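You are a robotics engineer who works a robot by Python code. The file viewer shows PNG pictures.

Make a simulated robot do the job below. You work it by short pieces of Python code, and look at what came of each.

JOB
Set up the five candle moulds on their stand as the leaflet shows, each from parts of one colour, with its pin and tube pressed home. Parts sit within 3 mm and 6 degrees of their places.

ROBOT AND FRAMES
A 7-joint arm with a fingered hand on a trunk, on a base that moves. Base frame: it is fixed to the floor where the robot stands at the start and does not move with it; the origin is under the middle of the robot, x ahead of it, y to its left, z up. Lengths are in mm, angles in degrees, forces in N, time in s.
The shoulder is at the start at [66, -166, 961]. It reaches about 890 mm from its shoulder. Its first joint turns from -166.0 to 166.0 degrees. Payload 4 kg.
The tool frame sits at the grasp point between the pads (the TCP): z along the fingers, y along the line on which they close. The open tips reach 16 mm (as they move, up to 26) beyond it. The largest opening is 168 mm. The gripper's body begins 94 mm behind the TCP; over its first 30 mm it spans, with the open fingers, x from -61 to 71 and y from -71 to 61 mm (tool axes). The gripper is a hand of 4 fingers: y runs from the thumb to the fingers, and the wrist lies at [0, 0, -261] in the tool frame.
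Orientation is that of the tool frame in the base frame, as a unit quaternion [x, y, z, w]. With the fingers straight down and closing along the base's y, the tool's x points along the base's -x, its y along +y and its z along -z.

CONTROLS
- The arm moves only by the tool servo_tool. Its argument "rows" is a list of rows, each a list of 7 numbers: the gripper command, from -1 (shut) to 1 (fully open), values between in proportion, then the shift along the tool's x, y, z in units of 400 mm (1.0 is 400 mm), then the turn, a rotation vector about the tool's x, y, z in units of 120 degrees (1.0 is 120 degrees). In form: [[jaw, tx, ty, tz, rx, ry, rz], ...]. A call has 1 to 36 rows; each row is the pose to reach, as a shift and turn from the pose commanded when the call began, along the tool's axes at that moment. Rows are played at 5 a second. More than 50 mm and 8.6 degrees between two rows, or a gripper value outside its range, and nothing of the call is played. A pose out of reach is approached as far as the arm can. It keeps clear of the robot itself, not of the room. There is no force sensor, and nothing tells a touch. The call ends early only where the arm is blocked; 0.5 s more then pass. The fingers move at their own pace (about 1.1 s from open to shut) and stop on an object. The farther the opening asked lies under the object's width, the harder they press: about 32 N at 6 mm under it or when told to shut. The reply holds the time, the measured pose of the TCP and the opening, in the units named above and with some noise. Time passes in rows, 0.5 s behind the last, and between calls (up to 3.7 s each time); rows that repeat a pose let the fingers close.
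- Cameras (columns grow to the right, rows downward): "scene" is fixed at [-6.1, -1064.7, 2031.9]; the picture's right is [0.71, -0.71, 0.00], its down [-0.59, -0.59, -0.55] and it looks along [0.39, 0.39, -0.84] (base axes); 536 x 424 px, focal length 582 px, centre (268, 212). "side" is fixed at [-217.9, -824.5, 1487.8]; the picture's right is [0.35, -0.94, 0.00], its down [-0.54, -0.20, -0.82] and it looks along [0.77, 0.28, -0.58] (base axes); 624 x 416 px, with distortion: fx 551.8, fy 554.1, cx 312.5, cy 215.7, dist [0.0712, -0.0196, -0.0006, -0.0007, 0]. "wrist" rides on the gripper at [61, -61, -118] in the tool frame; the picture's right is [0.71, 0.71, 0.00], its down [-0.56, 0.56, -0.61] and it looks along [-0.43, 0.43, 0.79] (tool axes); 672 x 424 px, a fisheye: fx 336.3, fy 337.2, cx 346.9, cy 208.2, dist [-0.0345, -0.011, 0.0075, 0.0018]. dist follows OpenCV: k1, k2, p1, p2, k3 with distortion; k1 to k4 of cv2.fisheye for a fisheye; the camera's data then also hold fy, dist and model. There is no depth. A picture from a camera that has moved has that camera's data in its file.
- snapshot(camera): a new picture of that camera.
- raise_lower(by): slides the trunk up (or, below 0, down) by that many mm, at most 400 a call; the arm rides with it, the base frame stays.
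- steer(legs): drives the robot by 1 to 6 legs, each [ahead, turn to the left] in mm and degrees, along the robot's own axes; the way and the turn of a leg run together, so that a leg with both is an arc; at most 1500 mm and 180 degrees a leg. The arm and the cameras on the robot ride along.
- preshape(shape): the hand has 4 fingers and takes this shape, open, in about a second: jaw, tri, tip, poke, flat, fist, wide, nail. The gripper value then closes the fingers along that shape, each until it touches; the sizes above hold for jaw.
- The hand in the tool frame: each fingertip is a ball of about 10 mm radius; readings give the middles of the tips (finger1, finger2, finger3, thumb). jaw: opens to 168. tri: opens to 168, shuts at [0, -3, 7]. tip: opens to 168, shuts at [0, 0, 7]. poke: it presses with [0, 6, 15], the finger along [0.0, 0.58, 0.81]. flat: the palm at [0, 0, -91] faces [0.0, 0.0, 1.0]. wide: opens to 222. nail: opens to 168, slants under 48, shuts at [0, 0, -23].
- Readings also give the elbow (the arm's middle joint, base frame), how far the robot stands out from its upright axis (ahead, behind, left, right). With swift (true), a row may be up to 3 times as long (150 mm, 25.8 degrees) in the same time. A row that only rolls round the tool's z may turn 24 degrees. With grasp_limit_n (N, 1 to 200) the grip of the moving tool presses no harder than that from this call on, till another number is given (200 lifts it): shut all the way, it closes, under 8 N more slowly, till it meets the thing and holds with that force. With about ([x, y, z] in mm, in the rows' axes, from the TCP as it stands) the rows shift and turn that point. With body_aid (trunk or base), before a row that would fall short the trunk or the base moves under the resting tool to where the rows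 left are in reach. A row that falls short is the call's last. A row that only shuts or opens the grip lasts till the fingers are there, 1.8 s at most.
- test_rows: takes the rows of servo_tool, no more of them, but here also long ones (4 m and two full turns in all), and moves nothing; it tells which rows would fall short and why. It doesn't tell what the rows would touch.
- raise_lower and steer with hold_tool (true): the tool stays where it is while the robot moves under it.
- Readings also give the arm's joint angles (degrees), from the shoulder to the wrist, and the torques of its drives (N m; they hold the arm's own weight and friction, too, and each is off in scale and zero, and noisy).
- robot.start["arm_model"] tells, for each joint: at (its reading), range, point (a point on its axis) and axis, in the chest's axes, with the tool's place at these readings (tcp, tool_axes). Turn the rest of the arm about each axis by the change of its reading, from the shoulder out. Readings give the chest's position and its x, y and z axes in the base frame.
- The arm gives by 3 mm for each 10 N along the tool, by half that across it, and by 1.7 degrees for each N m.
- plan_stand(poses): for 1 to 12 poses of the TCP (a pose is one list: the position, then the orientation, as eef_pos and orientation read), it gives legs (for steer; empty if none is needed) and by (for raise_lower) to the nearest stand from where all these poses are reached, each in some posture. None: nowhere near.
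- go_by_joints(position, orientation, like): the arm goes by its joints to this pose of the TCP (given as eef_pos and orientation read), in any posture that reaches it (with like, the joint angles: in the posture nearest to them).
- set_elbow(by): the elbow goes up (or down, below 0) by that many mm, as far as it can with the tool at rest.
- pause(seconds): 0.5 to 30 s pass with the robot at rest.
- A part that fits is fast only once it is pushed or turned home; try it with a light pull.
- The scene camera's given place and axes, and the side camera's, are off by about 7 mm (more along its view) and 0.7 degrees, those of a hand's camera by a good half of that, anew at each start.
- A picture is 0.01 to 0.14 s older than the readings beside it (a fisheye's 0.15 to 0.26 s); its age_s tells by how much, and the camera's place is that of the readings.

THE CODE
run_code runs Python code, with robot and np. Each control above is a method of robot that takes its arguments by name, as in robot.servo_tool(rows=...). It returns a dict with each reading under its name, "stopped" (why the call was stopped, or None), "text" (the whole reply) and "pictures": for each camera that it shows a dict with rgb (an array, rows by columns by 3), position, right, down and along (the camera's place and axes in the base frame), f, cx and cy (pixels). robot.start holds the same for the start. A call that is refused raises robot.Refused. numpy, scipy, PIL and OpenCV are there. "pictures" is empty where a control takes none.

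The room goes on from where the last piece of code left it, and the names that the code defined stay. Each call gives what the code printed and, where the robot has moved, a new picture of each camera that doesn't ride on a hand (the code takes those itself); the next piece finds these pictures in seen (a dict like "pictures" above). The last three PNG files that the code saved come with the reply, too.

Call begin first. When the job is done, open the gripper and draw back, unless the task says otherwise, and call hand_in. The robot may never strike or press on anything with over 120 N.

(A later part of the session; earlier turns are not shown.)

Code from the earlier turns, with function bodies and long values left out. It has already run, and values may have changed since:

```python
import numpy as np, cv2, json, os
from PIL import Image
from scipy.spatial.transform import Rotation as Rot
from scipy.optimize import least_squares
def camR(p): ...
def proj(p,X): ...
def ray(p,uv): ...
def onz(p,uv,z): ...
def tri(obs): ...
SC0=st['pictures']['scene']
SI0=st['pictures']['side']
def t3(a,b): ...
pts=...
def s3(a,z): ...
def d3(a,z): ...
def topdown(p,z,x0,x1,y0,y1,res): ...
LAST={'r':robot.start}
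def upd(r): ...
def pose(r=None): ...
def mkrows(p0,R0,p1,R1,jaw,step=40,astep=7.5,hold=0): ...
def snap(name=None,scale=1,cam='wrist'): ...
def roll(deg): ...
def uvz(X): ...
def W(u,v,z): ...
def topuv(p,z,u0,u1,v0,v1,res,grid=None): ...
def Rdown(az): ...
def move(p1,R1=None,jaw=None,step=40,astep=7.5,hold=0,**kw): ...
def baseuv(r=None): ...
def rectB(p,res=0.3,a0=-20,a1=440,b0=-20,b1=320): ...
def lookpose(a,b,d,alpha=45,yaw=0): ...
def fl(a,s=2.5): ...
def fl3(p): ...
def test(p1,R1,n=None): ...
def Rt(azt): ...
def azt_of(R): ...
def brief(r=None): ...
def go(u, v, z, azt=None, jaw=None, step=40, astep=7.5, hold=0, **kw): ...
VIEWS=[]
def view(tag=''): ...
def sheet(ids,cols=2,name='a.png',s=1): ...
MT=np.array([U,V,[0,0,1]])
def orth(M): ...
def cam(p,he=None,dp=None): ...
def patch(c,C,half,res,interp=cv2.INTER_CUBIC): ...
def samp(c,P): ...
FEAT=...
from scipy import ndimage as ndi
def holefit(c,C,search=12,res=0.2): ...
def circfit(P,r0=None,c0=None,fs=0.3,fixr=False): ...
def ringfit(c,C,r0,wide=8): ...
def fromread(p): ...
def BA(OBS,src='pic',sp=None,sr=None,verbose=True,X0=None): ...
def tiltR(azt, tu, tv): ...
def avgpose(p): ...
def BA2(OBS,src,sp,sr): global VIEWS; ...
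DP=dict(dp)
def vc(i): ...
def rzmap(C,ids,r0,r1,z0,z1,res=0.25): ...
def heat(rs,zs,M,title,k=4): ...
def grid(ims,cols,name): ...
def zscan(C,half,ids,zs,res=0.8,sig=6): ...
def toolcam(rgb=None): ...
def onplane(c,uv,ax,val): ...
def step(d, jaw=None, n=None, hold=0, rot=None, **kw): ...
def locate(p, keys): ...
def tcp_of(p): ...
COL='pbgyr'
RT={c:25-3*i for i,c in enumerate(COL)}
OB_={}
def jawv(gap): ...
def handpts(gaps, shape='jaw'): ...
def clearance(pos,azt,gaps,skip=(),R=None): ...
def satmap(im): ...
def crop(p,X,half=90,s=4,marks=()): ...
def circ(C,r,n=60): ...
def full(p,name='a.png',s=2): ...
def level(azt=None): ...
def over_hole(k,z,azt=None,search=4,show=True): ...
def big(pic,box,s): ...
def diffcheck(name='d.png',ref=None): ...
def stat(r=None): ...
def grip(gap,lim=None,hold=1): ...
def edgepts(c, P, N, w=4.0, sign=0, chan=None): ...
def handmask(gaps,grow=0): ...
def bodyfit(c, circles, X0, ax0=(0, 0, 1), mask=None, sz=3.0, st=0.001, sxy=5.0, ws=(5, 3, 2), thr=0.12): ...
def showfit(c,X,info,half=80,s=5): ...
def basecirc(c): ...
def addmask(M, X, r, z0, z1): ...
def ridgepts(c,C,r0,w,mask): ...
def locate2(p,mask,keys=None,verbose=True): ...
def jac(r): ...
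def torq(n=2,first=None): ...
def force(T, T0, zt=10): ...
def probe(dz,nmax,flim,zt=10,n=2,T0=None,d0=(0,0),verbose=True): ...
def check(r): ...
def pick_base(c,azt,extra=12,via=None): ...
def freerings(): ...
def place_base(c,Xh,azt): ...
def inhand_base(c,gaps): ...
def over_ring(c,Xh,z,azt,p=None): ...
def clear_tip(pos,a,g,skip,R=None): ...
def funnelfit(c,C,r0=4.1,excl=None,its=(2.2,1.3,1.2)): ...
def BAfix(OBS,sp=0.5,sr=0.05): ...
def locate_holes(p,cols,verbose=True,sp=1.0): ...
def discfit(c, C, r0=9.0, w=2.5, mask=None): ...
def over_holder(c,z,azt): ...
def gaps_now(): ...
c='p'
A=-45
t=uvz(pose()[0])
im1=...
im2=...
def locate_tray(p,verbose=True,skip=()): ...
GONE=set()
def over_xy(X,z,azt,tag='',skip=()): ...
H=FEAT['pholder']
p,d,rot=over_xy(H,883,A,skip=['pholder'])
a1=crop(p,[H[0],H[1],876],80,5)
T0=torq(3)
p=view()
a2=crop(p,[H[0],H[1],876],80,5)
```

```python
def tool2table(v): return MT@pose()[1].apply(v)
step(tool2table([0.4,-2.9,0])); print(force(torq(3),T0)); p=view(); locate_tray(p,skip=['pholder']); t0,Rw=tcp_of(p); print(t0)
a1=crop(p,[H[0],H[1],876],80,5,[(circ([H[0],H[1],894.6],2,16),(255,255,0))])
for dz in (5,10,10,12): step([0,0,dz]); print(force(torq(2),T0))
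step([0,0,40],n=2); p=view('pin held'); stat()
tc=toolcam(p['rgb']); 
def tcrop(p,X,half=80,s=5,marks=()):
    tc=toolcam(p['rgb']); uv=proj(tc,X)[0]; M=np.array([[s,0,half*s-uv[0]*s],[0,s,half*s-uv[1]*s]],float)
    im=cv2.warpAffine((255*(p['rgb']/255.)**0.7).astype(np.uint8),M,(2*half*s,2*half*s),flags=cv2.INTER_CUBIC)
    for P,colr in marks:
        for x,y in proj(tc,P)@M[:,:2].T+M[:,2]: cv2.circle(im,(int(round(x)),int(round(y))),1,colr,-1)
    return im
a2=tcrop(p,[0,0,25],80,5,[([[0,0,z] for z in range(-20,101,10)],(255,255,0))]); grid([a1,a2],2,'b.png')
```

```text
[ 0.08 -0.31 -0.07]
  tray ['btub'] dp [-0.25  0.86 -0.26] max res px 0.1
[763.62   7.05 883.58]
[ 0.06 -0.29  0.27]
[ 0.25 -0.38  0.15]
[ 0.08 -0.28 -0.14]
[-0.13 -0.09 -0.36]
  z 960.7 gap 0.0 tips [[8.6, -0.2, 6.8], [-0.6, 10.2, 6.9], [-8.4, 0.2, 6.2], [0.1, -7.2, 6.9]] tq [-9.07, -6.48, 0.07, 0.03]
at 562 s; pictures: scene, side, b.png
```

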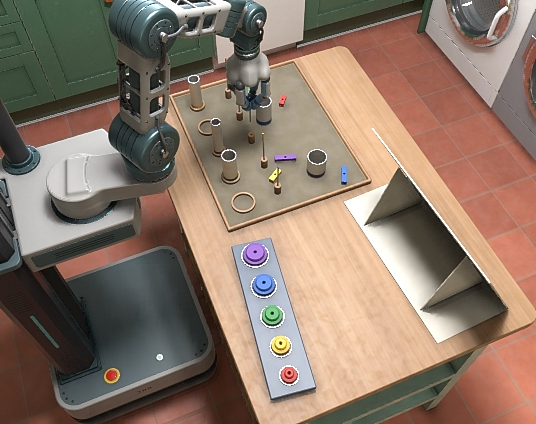

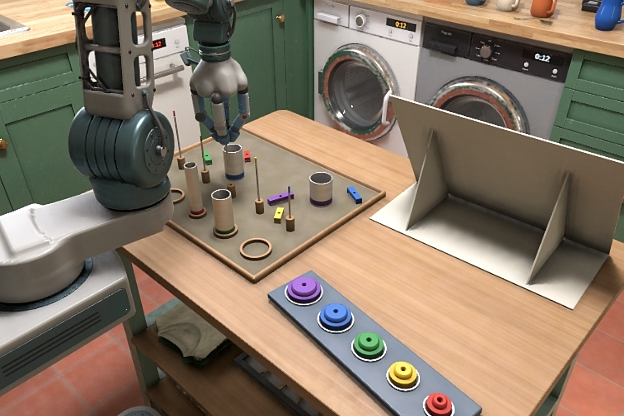

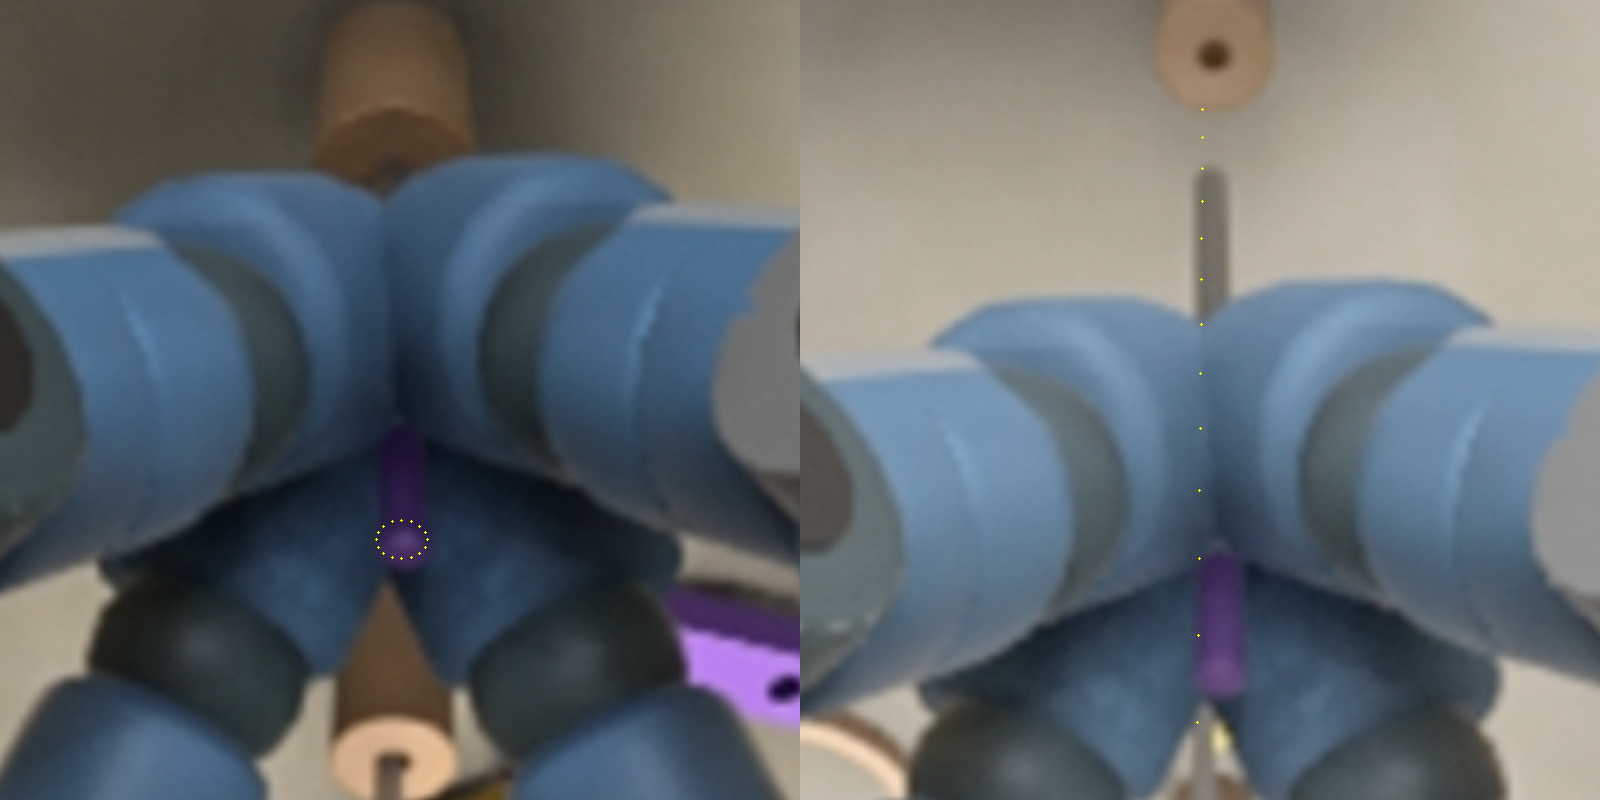

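```python
GONE.add('ppin'); OB_.pop('ppin')
t=uvz(pose()[0]); check(step([0,0,1055-t[2]],n=4)); Hh=FEAT['phole']; A=-52
check(go(Hh[0],Hh[1],1055,A)); check(go(Hh[0],Hh[1],935,A))
p=view('pin'); locate_holes(p,'pbgyr'); t,Rw=tcp_of(p); print(t)
full(p); S1=snap(cam='side'); S2=snap(cam='scene')
# calibrate the fixed cameras on the first pictures
def calib_fixed(pic,idx,keys):
    obs=[]
    for k,X in keys.items(): obs.append((X,(np.array(pts[k][idx])+.5)/3-.5))
    f=lambda x:np.concatenate([(proj(cam(pic,None,x*[1,1,1,1e-3,1e-3,1e-3]),[o[0] for o in obs])-[o[1] for o in obs]).ravel()/0.3,x[:3]/8,x[3:]/12])
    s=least_squares(f,np.zeros(6),loss='soft_l1'); print('res px',np.sqrt(np.mean((f(s.x)[:-6]*.3)**2)),s.x); return s.x*[1,1,1,1e-3,1e-3,1e-3]
keys={k:FEAT[k] for k in ['stand1','stand2','stand3','stand4','stand5','gbar','rbar','pbar','ybar','bbar','ybase','gbase','pbase','rbase']}
for c in COL: keys[c+'tube top']=FEAT[c+'tube top_']; keys[c+'pin top']=FEAT[c+'pin']
DSC=calib_fixed(SC0,0,keys); DSI=calib_fixed(SI0,1,keys)
def fcrop(pic,X,half=45,s=9,marks=()):
    c=cam(pic,None,DSI if pic.get('model')=='radial' else DSC); uv=proj(c,X)[0]; M=np.array([[s,0,half*s-uv[0]*s],[0,s,half*s-uv[1]*s]],float)
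    im=cv2.warpAffine(pic['rgb'],M,(2*half*s,2*half*s),flags=cv2.INTER_CUBIC)
    for P,colr in marks:
        for x,y in proj(c,P)@M[:,:2].T+M[:,2]: cv2.circle(im,(int(round(x)),int(round(y))),1,colr,-1)
    return im
pl=np.array([t+Rw@np.array([0.1+(77.6-z)/77.6*0,1.45+(77.6-z)/77.6*1.0,z]) for z in np.arange(77.6,10,-6)])
mk=[(pl,(255,255,0)),(circ(Hh,4.1,20),(255,255,255))]
grid([fcrop(S1,Hh+[0,0,35],marks=mk),fcrop(S2,Hh+[0,0,35],marks=mk)],2,'b.png')
```

```text
holes ['p', 'g', 'y', 'r'] dp [0.04 0.14 0.44] res px [ 0.1 -0.   0.  -0.1 -0.4  0.2  0.1  0.1]
[ 640.26 -337.85  935.82]
res px 0.25139260542944536 [ 4.48  1.75  3.36  3.13  1.93 -4.31]
res px 0.3158924882758834 [11.23  7.47 -4.26  5.01  2.31 -2.17]
at 567 s; pictures: scene, side, a.png, b.png
```

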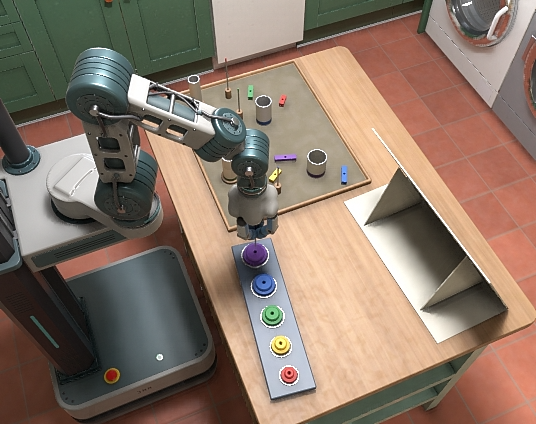

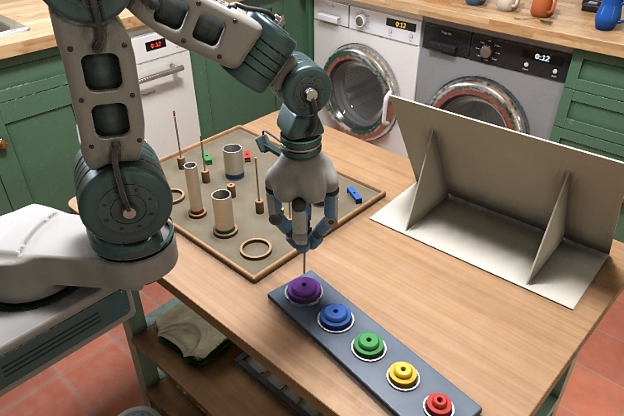

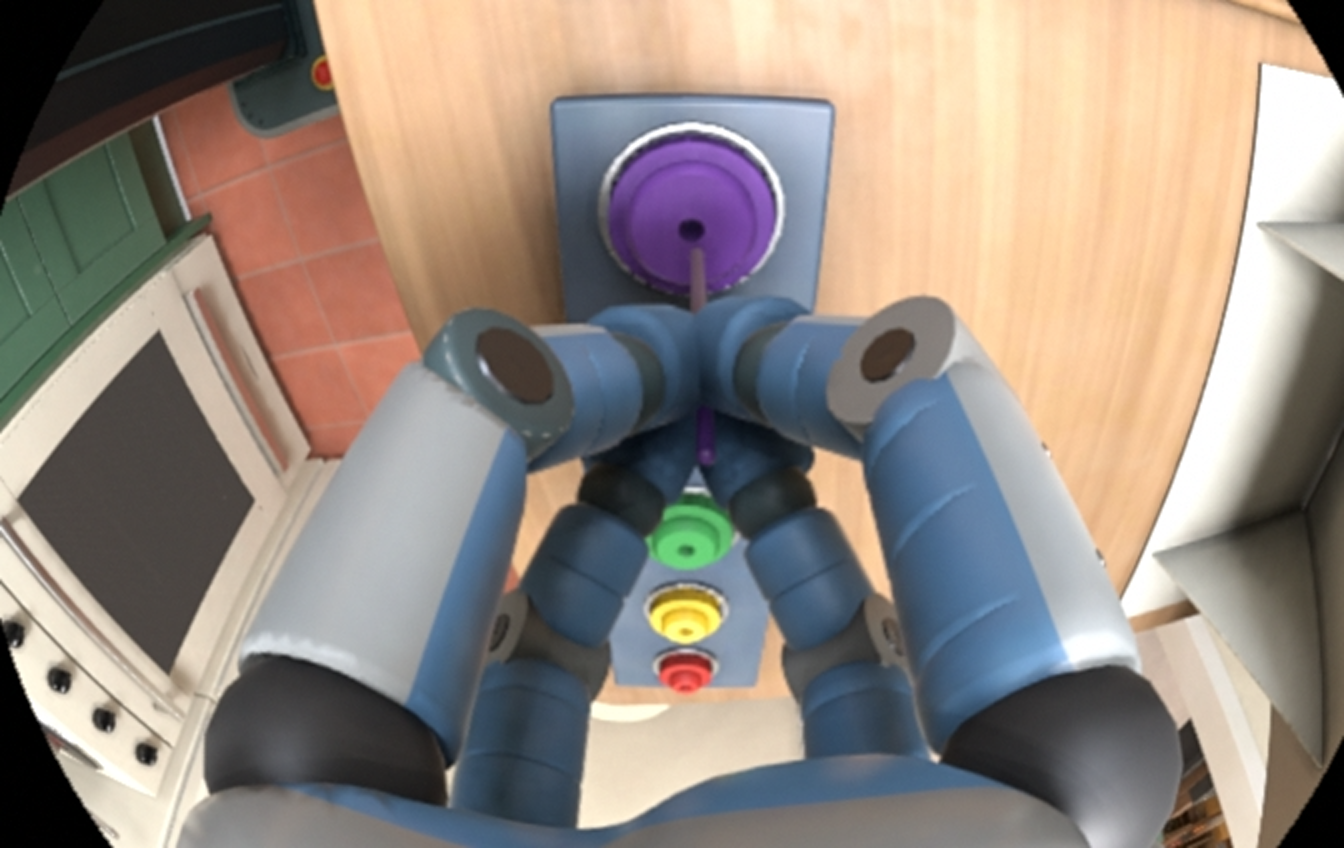

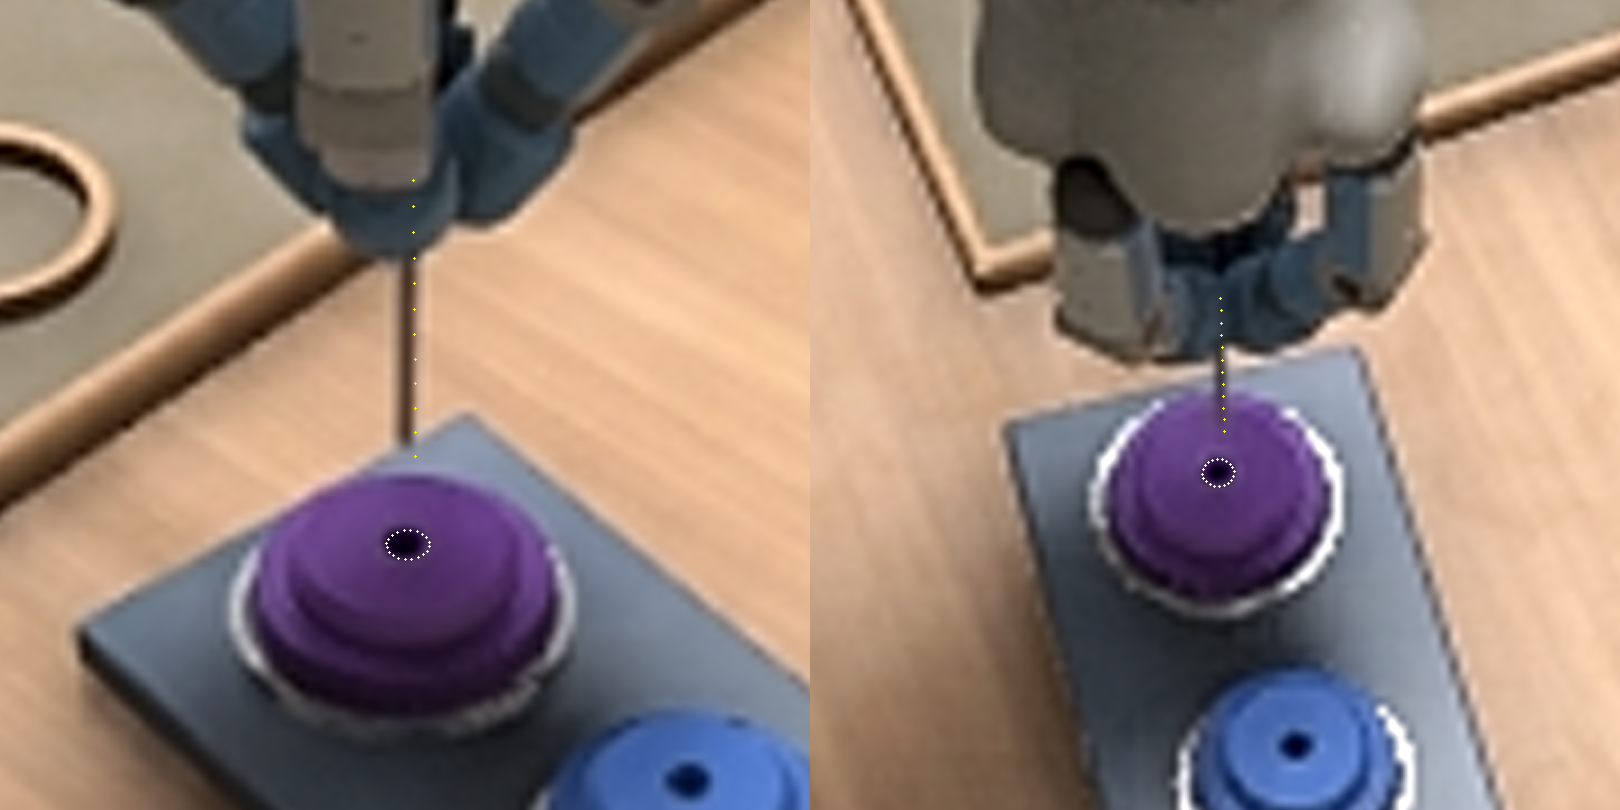

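```python
def avgsnap(cam_,n=1):
    p=dict(snap(cam=cam_))
    if n>1:
        acc=p['rgb'].astype(float)
        for i in range(n-1): robot.pause(seconds=0.5); acc+=snap(cam=cam_)['rgb']
        p['rgb']=(acc/n).round().astype(np.uint8)
    return p
def linepts(c,P,w=5.0,hw=None):
    # centre of a thin line near the 3D points P (on its axis); background from both sides
    uv=proj(c,P); tg=uv[-1]-uv[0]; tg/=np.linalg.norm(tg); n=np.array([-tg[1],tg[0]])
    s=np.arange(-w,w+.01,0.25); Q=(uv[:,None,:]+n*s[None,:,None]).astype(np.float32)
    I=cv2.remap(c['rgb'].astype(np.float32),Q[...,0],Q[...,1],cv2.INTER_CUBIC)
    a=I[:,:4].mean(1,keepdims=True); b=I[:,-4:].mean(1,keepdims=True); bg=a+(b-a)*np.linspace(0,1,len(s))[None,:,None]
    D=np.linalg.norm(I-bg,axis=2); pk=D.max(1,keepdims=True); Wt=np.clip((D-0.25*pk)/(0.35*pk+1e-6),0,1)
    ctr=(Wt*s).sum(1)/np.maximum(Wt.sum(1),1e-6); wid=Wt.sum(1)*.25
    return uv+n*ctr[:,None],n,pk[:,0],wid,np.linalg.norm(a-b,axis=2)[:,0]
check(step([0,0,10])); MV=[]
for a in (-52,38,128):
    check(go(735,-480,915,a)); p=view('pinmeas'); locate_holes(p,'pbgyr'); MV.append((p,snap(cam='side'),snap(cam='scene')))
ims_=[]
for p,s1,s2 in MV:
    t,Rw=tcp_of(p); pl=np.array([t+Rw@np.array([0,0,z]) for z in np.arange(80,10,-10)])
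    ims_+=[fcrop(s1,pl[3],30,9,[(pl,(255,255,0))])]
    E,n,pk,wid,df=linepts(cam(s1,None,DSI),np.array([t+Rw@np.array([0,0,z]) for z in np.arange(34,84,3)]),4.5)
    print(np.round(((E-proj(cam(s1,None,DSI),np.array([t+Rw@np.array([0,0,z]) for z in np.arange(34,84,3)])))@n),2),pk.round())
for p,s1,s2 in MV: ims_.append(tcrop(p,[0,0,65],27,10,[([[0,0,z] for z in range(-20,101,10)],(255,255,0))]))
grid(ims_,3,'b.png')
```

```text
holes ['b'] dp [-0.09  0.16  0.04] res px [-0. -0.]
  no holes seen
  holes ['g'] dp [-0.07 -0.61 -0.17] res px [ 0. -0.]
[-0.33 -0.18 -0.13 -0.05  0.    0.08  0.21  0.26  0.29  0.5   0.55  0.58  0.65  0.71  0.56  1.22 -0.48] [248. 229. 232. 243. 219. 224. 231. 232. 230. 231. 240. 242. 250. 168.  11.   9.   7.]
[ 0.87  0.84  0.84  0.89  0.96  0.86  0.84  0.81  0.92  0.87  0.9   0.91  0.91  0.92  0.95  0.29 -0.05] [262. 239. 232. 234. 245. 241. 245. 226. 236. 233. 230. 230. 240. 254. 124.  14.  12.]
[ 0.65  0.54  0.4   0.26  0.22  0.08  0.01 -0.14 -0.23 -0.35 -0.48 -0.59 -0.72 -0.78 -0.95  0.22 -1.2 ] [223. 218. 217. 218. 220. 219. 221. 221. 217. 232. 231. 212. 224. 226. 152.  18.   8.]
at 577 s; pictures: scene, side, b.png
```

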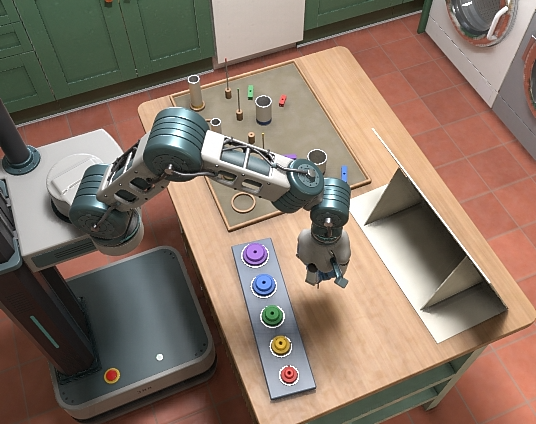

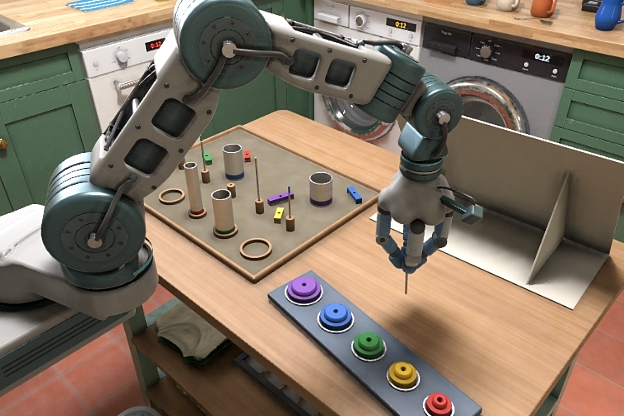

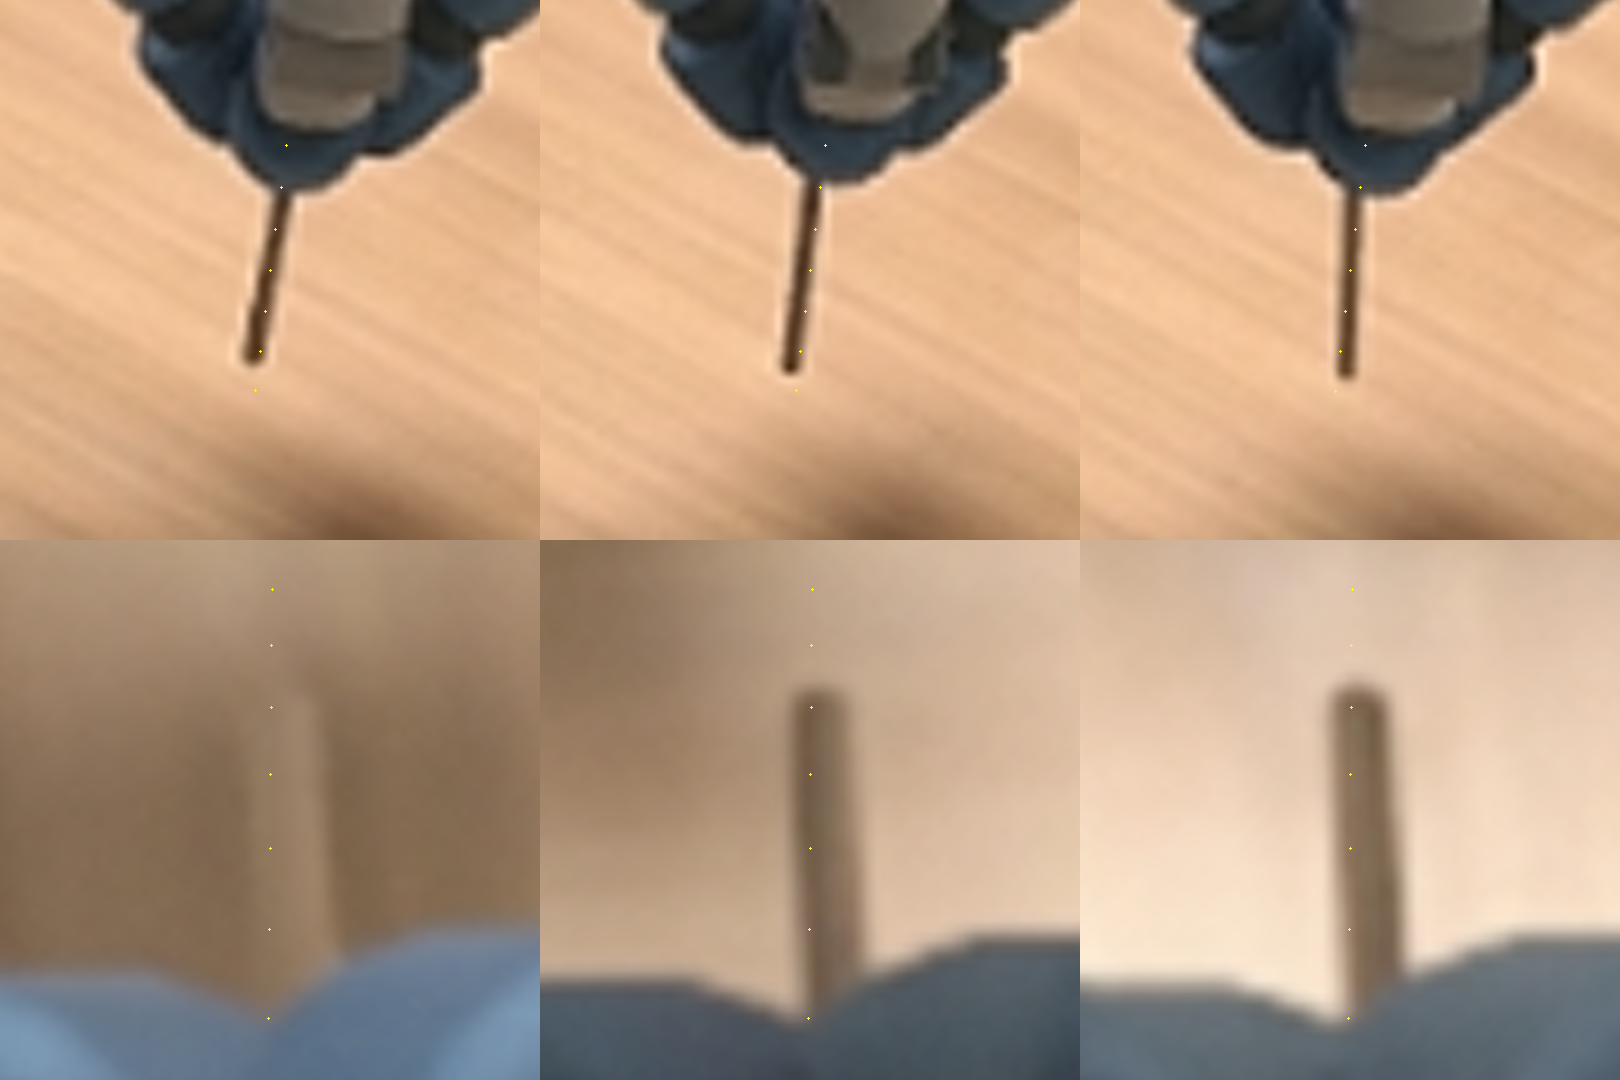

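```python
RAD=np.array([-1,1,0])/np.sqrt(2); LAT=np.array([1,1,0])/np.sqrt(2)
def endpt(c,A,B,w=9):
    # end of the pin's outline beyond B (coming from A), along the line
    a,b=proj(c,[A,B]); tg=(b-a)/np.linalg.norm(b-a); n=np.array([-tg[1],tg[0]]); s=np.arange(-w,w,0.25)
    im=c['rgb'].astype(np.float32)
    def prof(o):
        Q=(b+tg*s[:,None]+n*o).astype(np.float32)[None]; return cv2.remap(im,Q[...,0],Q[...,1],cv2.INTER_CUBIC)[0]
    I=(prof(-.7)+prof(0)+prof(.7))/3; g=np.linalg.norm(ndi.gaussian_filter1d(I,2.5,axis=0,order=1,mode='nearest'),axis=1)*np.exp(-0.5*(s/w)**2); j=g[2:-2].argmax()+2
    off=0.5*(g[j-1]-g[j+1])/(g[j-1]-2*g[j]+g[j+1]); return b+tg*(s[j]+off*.25),tg,g[j]*4
def pinfit(p,zt,ztop,x0,side=None,verbose=True,usetop=True):
    # x: (lat,rad) at the tip, (lat,rad) at the grip (z=7)
    tc=toolcam(p['rgb']); x=np.array(x0,float); t,Rw=tcp_of(p)
    def P(x,zs):
        s=(np.array(zs,float)[:,None]-7)/(zt-7); return (x[2]*LAT+x[3]*RAD)*(1-s)+(x[0]*LAT+x[1]*RAD)*s+np.array(zs,float)[:,None]*[0,0,1]
    zl=np.linspace(52,zt-4,10); zu=np.linspace(max(ztop+2.5,-62),-5,8)
    for it in range(3):
        L=[]
        E,n,pk,wid,df=linepts(tc,P(x,zl),7); ok=(pk>18)&(df<0.6*pk)&(abs(wid-3.7*336/np.hypot(84,112+zl))<2); L.append((tc,zl[ok],E[ok],n,0.3,False))
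        E,n,pk,wid,df=linepts(tc,P(x,zu),11); ok=(pk>18)&(df<0.7*pk)&(abs(wid-4*336/np.hypot(84,112+zu))<3); L.append((tc,zu[ok],E[ok],n,0.7,False))
        if side is not None:
            cs=cam(side,None,DSI); zs=np.linspace(34,zt-4,14); E,n,pk,wid,df=linepts(cs,t+P(x,zs)@Rw.T,4.5); ok=(pk>50)&(df<0.4*pk)&(wid<4); L.append((cs,zs[ok],E[ok],n,0.12,True))
        Et,tg,gt=endpt(tc,P(x,[zt-10])[0]-1.7*RAD,P(x,[zt])[0]-1.7*RAD)
        Eu,tu,gu=endpt(tc,P(x,[ztop+10])[0]+1.9*RAD,P(x,[ztop])[0]+1.9*RAD) if usetop and ztop>-66 else (None,None,0)
        def f(y):
            e=[]
            for c,zs,E,n,sd,w in L:
                if len(zs): Q=P(y,zs); e.append(((proj(c,t+Q@Rw.T if w else Q)-E)@n-(y[4] if w else 0))/sd)
            if gt>4: e.append([(proj(tc,P(y,[zt])[0]-1.7*RAD)[0]-Et)@tg/0.35])
            if gu>4: e.append([(proj(tc,P(y,[ztop])[0]+1.9*RAD)[0]-Eu)@tu/1.2])
            e.append([y[4]/0.5,(y[2]-x0[2])/2,(y[3]-x0[3])/2,(y[0]-x0[0])/5,(y[1]-x0[1])/5]); return np.concatenate(e)
        y=least_squares(f,np.r_[x,0],loss='soft_l1',f_scale=1.5).x; x=y[:4]
    tip=P(x,[zt])[0]; d=tip-P(x,[7])[0]; d/=np.linalg.norm(d)
    if verbose: print('  pin lat/rad tip',x[:2],'grip',x[2:],'lean deg',np.degrees([d@LAT,d@RAD]),'n',[len(l[1]) for l in L],'end g %.0f %.0f'%(gt,gu),'side bias %.2f'%y[4],'max res %.1f'%abs(f(y)).max())
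    return x,tip,d,P(x,np.linspace(ztop,zt,25))
xp=[0.5,-1,1.8,1.8]
for p,s1,s2 in MV:
    pinfit(p,73.7,-12,xp); x,tip,d,PL=pinfit(p,73.7,-12,xp,s1,usetop=False)
robot.pause(seconds=8); p=view(); s1=snap(cam='side'); pinfit(p,73.7,-12,xp); x,tip,d,PL=pinfit(p,73.7,-12,xp,s1,usetop=False); stat()
Image.fromarray(tcrop(p,[0,0,20],75,7,[(PL,(255,255,0))])).save('b.png')
```

```text
pin lat/rad tip [ 0.62 -6.11] grip [2.57 1.42] lean deg [-1.67 -6.43] n [9, 6] end g 6 28 side bias 0.00 max res 1.1
  pin lat/rad tip [ 0.66 -5.98] grip [ 2.2  -3.33] lean deg [-1.33 -2.27] n [9, 5, 14] end g 6 0 side bias 1.95 max res 3.9
  pin lat/rad tip [ 0.36 -2.26] grip [2.69 6.69] lean deg [-1.98 -7.62] n [10, 0] end g 47 39 side bias 0.00 max res 2.4
  pin lat/rad tip [ 0.32 -2.24] grip [2.51 0.98] lean deg [-1.88 -2.76] n [10, 0, 14] end g 47 0 side bias 0.08 max res 0.6
  pin lat/rad tip [ 0.51 -2.39] grip [2.94 8.04] lean deg [-2.06 -8.84] n [10, 2] end g 70 36 side bias 0.00 max res 3.1
  pin lat/rad tip [ 0.55 -2.34] grip [2.38 1.38] lean deg [-1.57 -3.19] n [10, 0, 14] end g 70 0 side bias -0.04 max res 0.5
  pin lat/rad tip [ 0.38 -2.18] grip [2.79 8.08] lean deg [-2.05 -8.71] n [10, 3] end g 85 36 side bias 0.00 max res 3.1
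  pin lat/rad tip [ 0.41 -2.2 ] grip [2.25 1.58] lean deg [-1.57 -3.24] n [10, 0, 14] end g 85 0 side bias 0.18 max res 0.4
  z 916.4 gap 0.0 tips [[8.4, 0.0, 7.3], [0.2, 10.7, 7.0], [-7.9, 0.0, 6.7], [0.4, -6.1, 7.2]] tq [-14.67, -6.7, 0.14, 0.04]
at 586 s; pictures: scene, side, b.png
```

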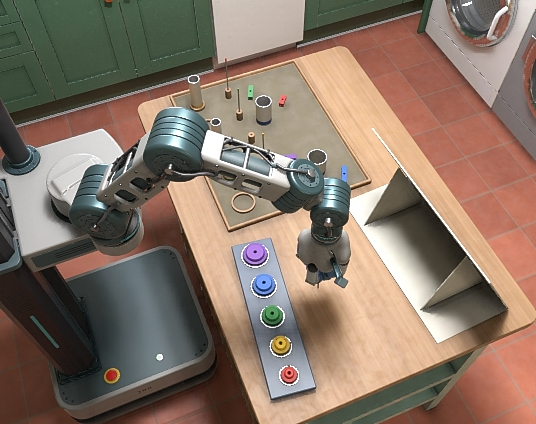

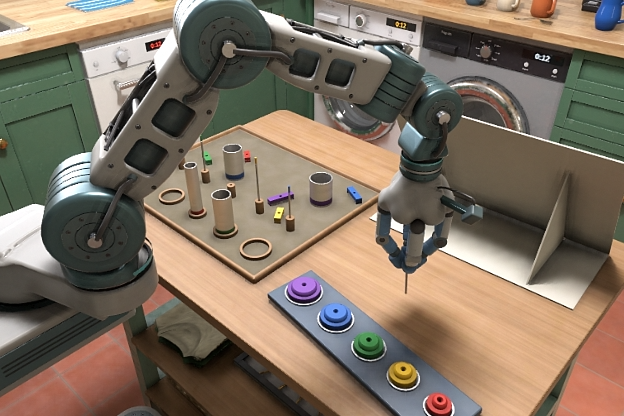

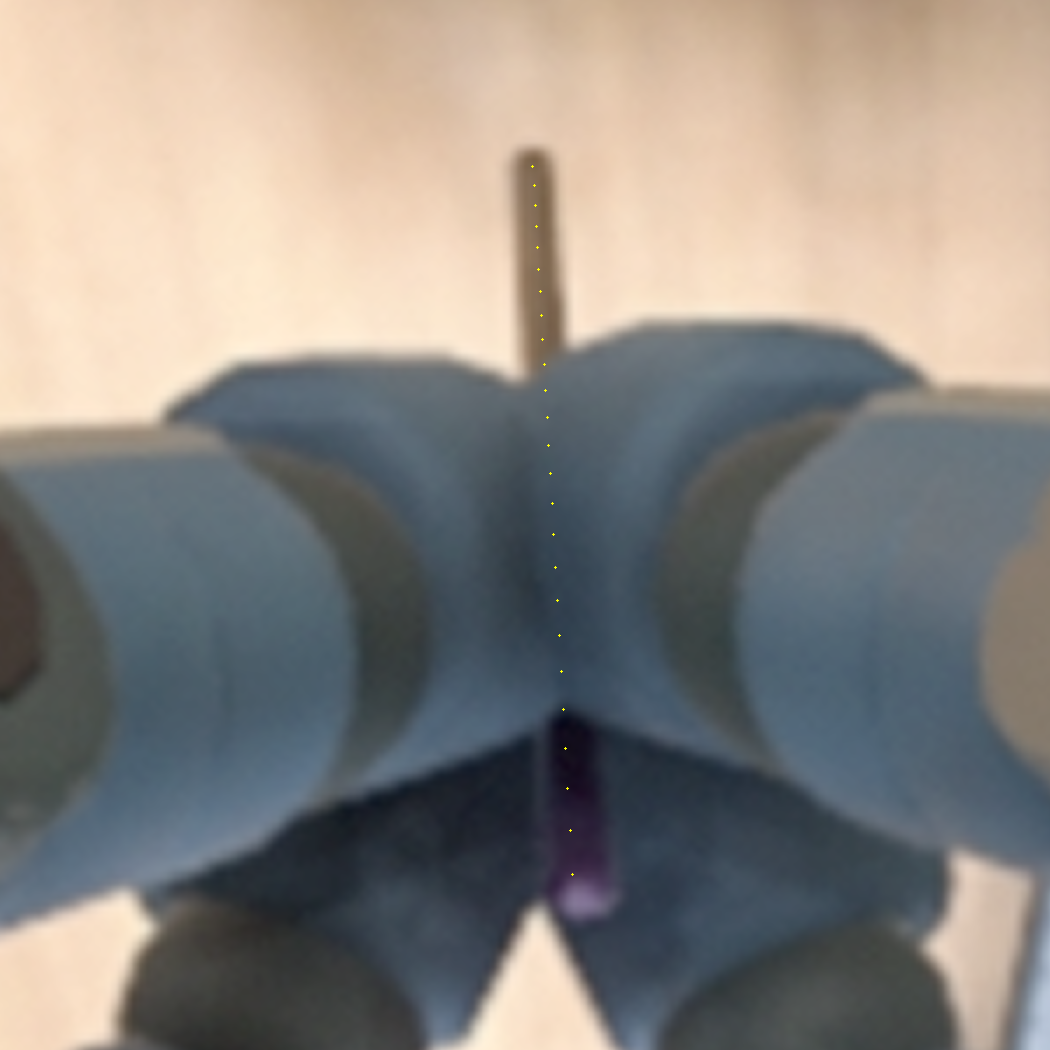

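```python
def align_rot(dw):
    # rotation vector (deg, table frame) that turns dw to straight down
    ax=np.cross(dw,[0,0,-1.]); s=np.linalg.norm(ax); return np.degrees(ax/max(s,1e-9)*np.arcsin(s))
def step_about(d,rot,about,n=None,**kw):
    # shift the tool point `about` by d and turn about it
    t,R=pose(); a=MT@R.apply(about); Rr=Rot.from_rotvec(np.radians(rot))
    return step(np.array(d)+a-Rr.apply(a),rot=rot,n=n,**kw)
def pin_state(c,zt,ztop,x,fit=True):
    p=view('pin'); s1=snap(cam='side'); locate_holes(p,[k for k in COL if k not in PINNED and (k!=c or not LOW['v'])])
    x,tip,dr,PL=pinfit(p,zt,ztop,x,s1,usetop=False); t,Rw=tcp_of(p)
    return p,s1,x,tip,dr,t,Rw
PINNED=set(); LOW={'v':False}
xp,tipT,dT=x,tip,d; c='p'; Hh=FEAT['phole']; A=-52
check(go(735,-480,945,38)); check(go(Hh[0],Hh[1],945,A))
for zt_ in (857,842):
    p=view('pin'); locate_holes(p,COL); t,Rw=tcp_of(p); tw=t+Rw@tipT; rot=align_rot(Rw@dT); d=np.array([Hh[0],Hh[1],zt_])-tw; print(tw,d,rot)
    check(step_about(d,rot,tipT,n=3))
p=view('pin'); s1=snap(cam='side'); locate_holes(p,'gyr'); t,Rw=tcp_of(p); tw=t+Rw@tipT; print(tw-Hh,np.degrees(Rw@dT)[:2])
x,tip,dr,PL=pinfit(p,73.7,-12,xp,s1,usetop=False)
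mk=[(t+PL@Rw.T,(255,255,0)),(circ(Hh,4.1,20),(255,255,255))]
grid([fcrop(s1,Hh+[0,0,15],27,14,mk),crop(p,Hh,27,14,mk)],2,'b.png')
```

```text
holes ['p', 'y', 'r'] dp [ 0.79 -0.36 -0.02] res px [ 0.1  0.  -0.1 -0.1  0.   0. ]
[ 641.72 -336.07  870.92] [ -2.3   -2.86 -13.92] [-3.4  -1.27 -0.  ]
  holes ['p', 'y', 'r'] dp [-0.49 -0.89  0.05] res px [-0.   0.1  0.   0.1 -0.  -0.2]
[ 640.03 -339.17  857.56] [ -0.61   0.25 -15.56] [-0.1   0.15  0.  ]
  holes ['g', 'y', 'r'] dp [-0.39 -0.48  0.41] res px [-0.1  0.1 -0.   0.2  0.2 -0.3]
[0.44 0.17 4.78] [0.2  0.13]
  pin lat/rad tip [ 1.11 -5.93] grip [2.77 0.3 ] lean deg [-1.42 -5.32] n [0, 7, 7] end g 27 0 side bias -0.05 max res 0.7
at 596 s; pictures: scene, side, b.png
```

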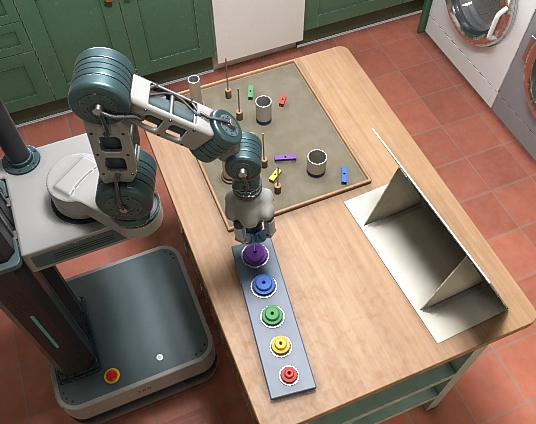

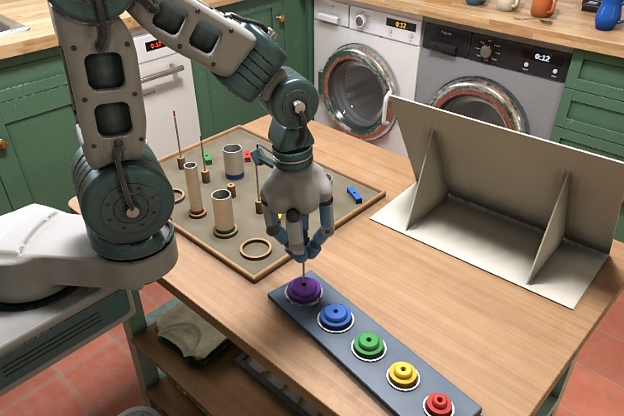

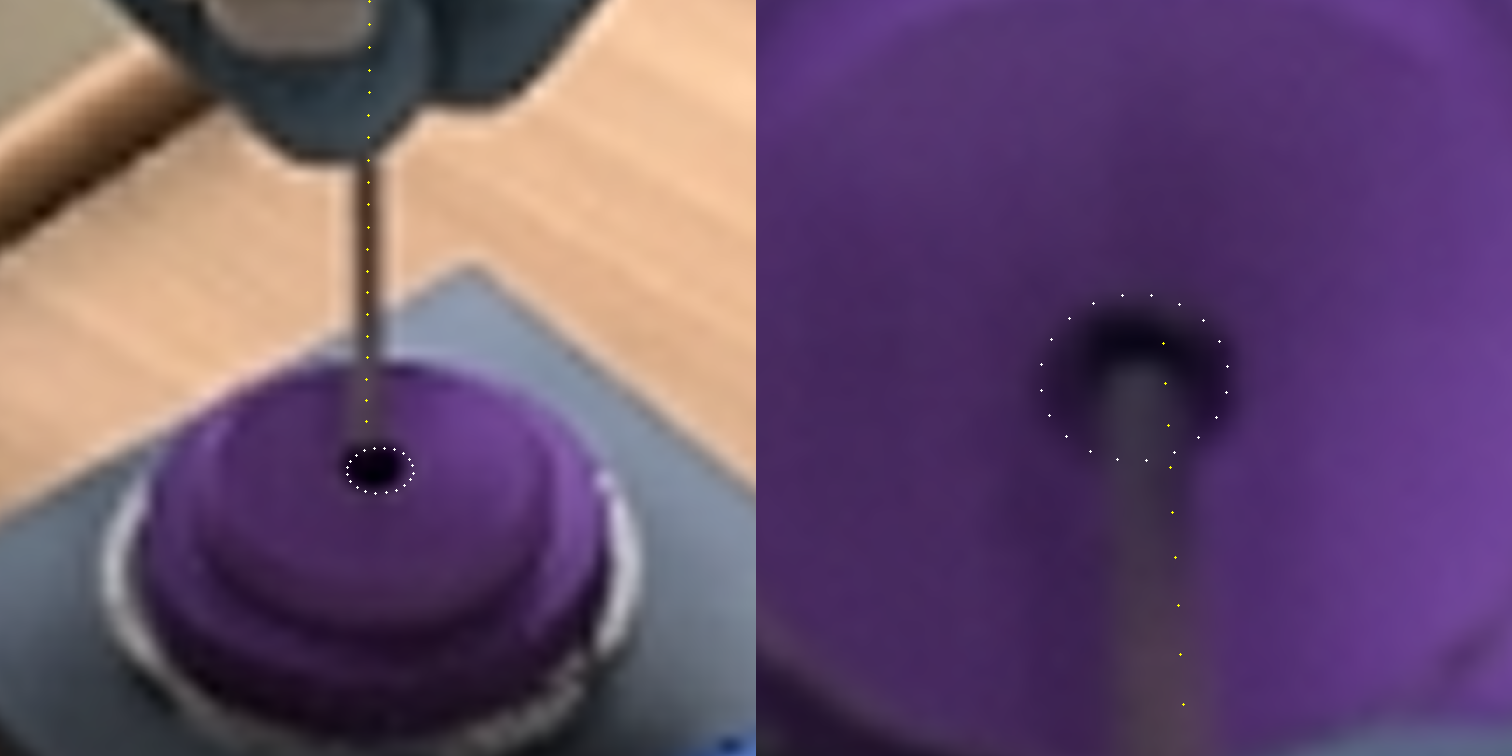

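```python
step([-0.1,-1.3,-2]); p=view('pin'); s1=snap(cam='side'); locate_holes(p,'gyr'); t,Rw=tcp_of(p); print('tip z',(t+Rw@tipT)[2])
mk=[(circ(Hh,4.1,20),(255,255,255))]
i1=[fcrop(s1,Hh+[0,0,15],27,10,mk),crop(p,Hh,27,10,mk)]
tot,F,T0=probe(1.5,10,4.0,zt=74)
p=view('pin'); s1=snap(cam='side'); locate_holes(p,'gyr'); t,Rw=tcp_of(p); print('tip z',(t+Rw@tipT)[2])
grid(i1+[fcrop(s1,Hh+[0,0,15],27,10,mk),crop(p,Hh,27,10,mk)],2,'b.png')
```

```text
holes ['g', 'y', 'r'] dp [ 0.17 -0.46  0.1 ] res px [ 0.3  0.1 -0.5  0.2  0.2 -0.4]
tip z 839.1467525451408
  down 1.5 z 911.7 F [ 0.01 -0.06 -0.76] gap 0.0 [6.3, 7.4, 6.7, 6.0]
  down 3.0 z 909.6 F [ 0.05 -0.11 -0.17] gap 0.0 [6.3, 7.4, 6.7, 6.0]
  down 4.5 z 910.0 F [-0.02 -0.11 -0.6 ] gap 0.0 [6.3, 7.4, 6.7, 6.0]
  down 6.0 z 907.0 F [ 0.1  -0.    0.94] gap 0.0 [6.3, 7.4, 6.7, 6.0]
  down 7.5 z 906.6 F [0.03 0.   1.14] gap 0.0 [6.3, 7.4, 6.7, 6.0]
  down 9.0 z 905.8 F [-0.06  0.02  2.46] gap 0.0 [6.3, 7.4, 6.7, 6.0]
  down 10.5 z 904.1 F [ 0.12 -0.07  0.93] gap 0.0 [6.3, 8.1, 6.9, 7.6]
  down 12.0 z 901.3 F [ 0.12 -0.02  2.31] gap 0.0 [6.3, 8.1, 6.9, 6.0]
  down 13.5 z 900.5 F [ 0.05 -0.04  3.51] gap 0.0 [6.3, 8.1, 5.6, 5.9]
  down 15.0 z 900.0 F [-0.06 -0.    4.96] gap 0.0 [6.3, 7.9, 7.6, 6.9]
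  holes ['g', 'y', 'r'] dp [-0.   -0.16  0.22] res px [ 0.   0.  -0.1  0.   0.1 -0. ]
tip z 826.924068348145
at 612 s; pictures: scene, side, b.png
```

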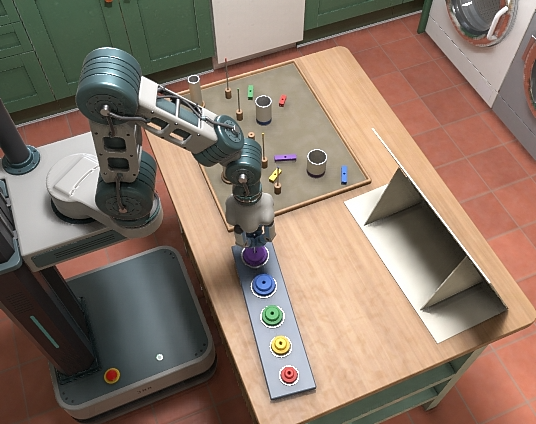

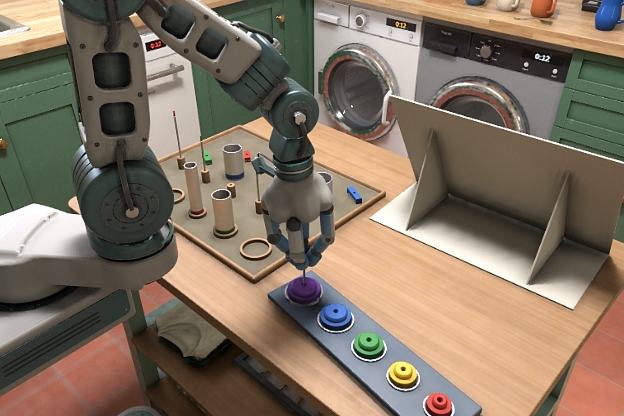

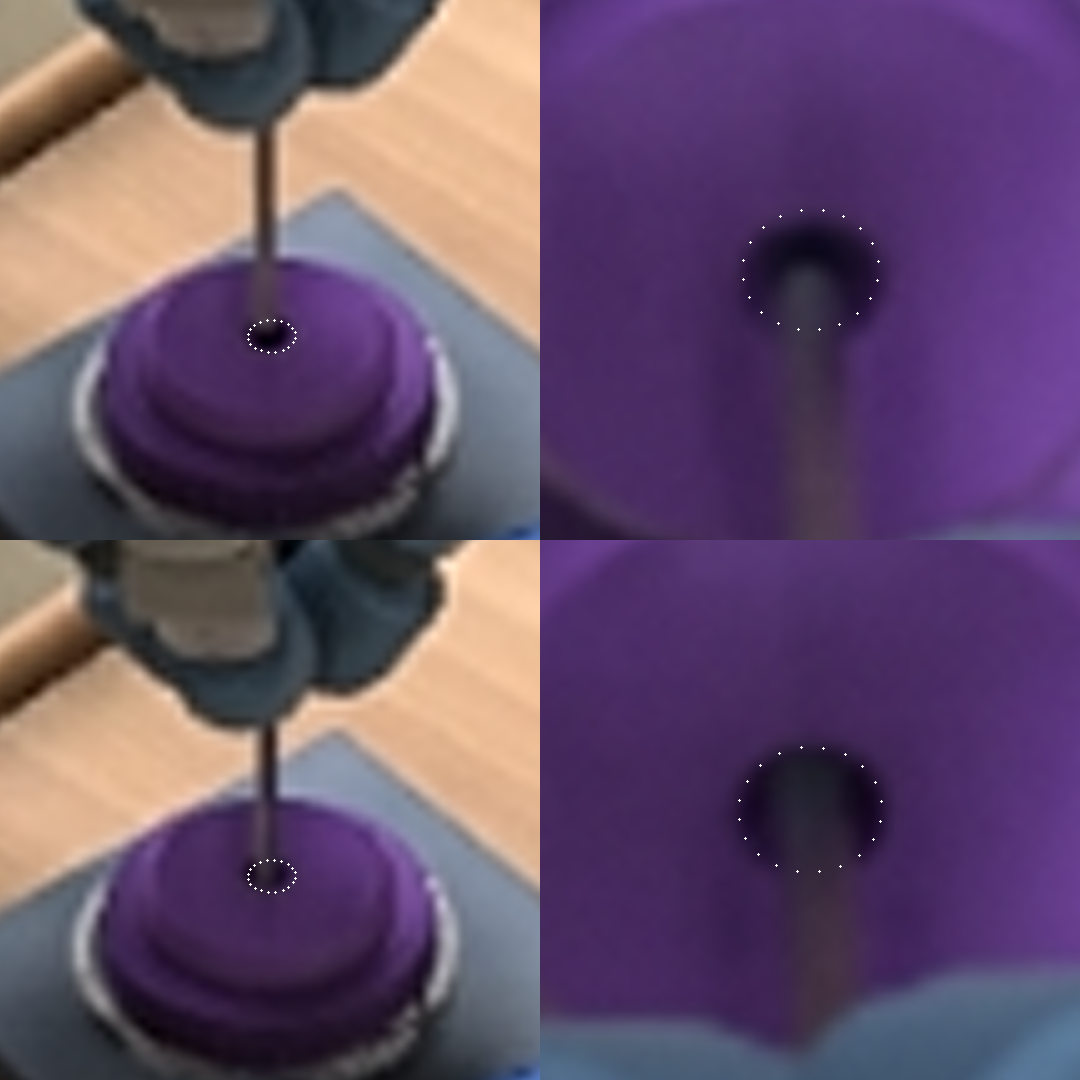

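```python
def press(dz,nmax,flim,T0,zt,cols,ref):
    log=[]
    for i in range(nmax):
        r=step([0,0,-dz]); p=view('press'); F=force((np.array(r['joint torques'])+p['r']['joint torques'])/2,T0,zt); locate_holes(p,cols,False); t,Rw=tcp_of(p)
        z=(t+Rw@ref)[2]; log.append((p,z,F)); print('  z %.1f F'%z,F,'gap',r['finger_gap'],[f[2] for f in r['fingertips']],r['stopped'] or '')
        if F[2]>flim or r['stopped']: break
    return log
pre=VIEWS[-1]
log=press(1.5,12,18,T0,74,'gyr',tipT)
grid([tcrop(q,[0,0,-8],25,6) for q in [pre]+[l[0] for l in log]],5,'b.png')
```

```text
z 825.9 F [ 0.11 -0.02  5.91] gap 0.0 [6.3, 7.9, 7.6, 6.5] 
  z 823.5 F [-0.09  0.06  5.02] gap 0.0 [6.3, 7.9, 7.6, 6.5] 
  z 821.8 F [-0.06 -0.01  4.5 ] gap 0.0 [6.3, 7.9, 7.6, 6.5] 
  z 821.3 F [-0.02  0.19  6.4 ] gap 0.0 [7.1, 7.9, 7.6, 6.5] 
  z 820.6 F [-0.01  0.07  9.78] gap 0.0 [6.3, 7.9, 6.1, 6.5] 
  z 820.3 F [ 0.05  0.02 13.23] gap 0.0 [6.3, 7.9, 6.1, 6.5] 
  z 820.1 F [-0.13 -0.07 14.89] gap 0.0 [6.3, 7.9, 6.1, 6.1] 
  z 815.5 F [ 0.3  -0.14  6.65] gap 0.0 [6.2, 8.1, 6.2, 6.1] 
  z 813.9 F [0.25 0.09 5.99] gap 0.0 [6.2, 8.1, 6.2, 6.1] 
  z 811.9 F [ 0.26 -0.06  6.78] gap 0.0 [6.2, 7.7, 6.2, 5.9] 
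  z 810.2 F [0.09 0.02 5.77] gap 0.0 [6.2, 7.7, 6.2, 6.8] 
  z 809.2 F [ 0.21 -0.01  4.15] gap 0.0 [6.2, 7.7, 6.2, 6.8]
at 626 s; pictures: scene, side, b.png
```

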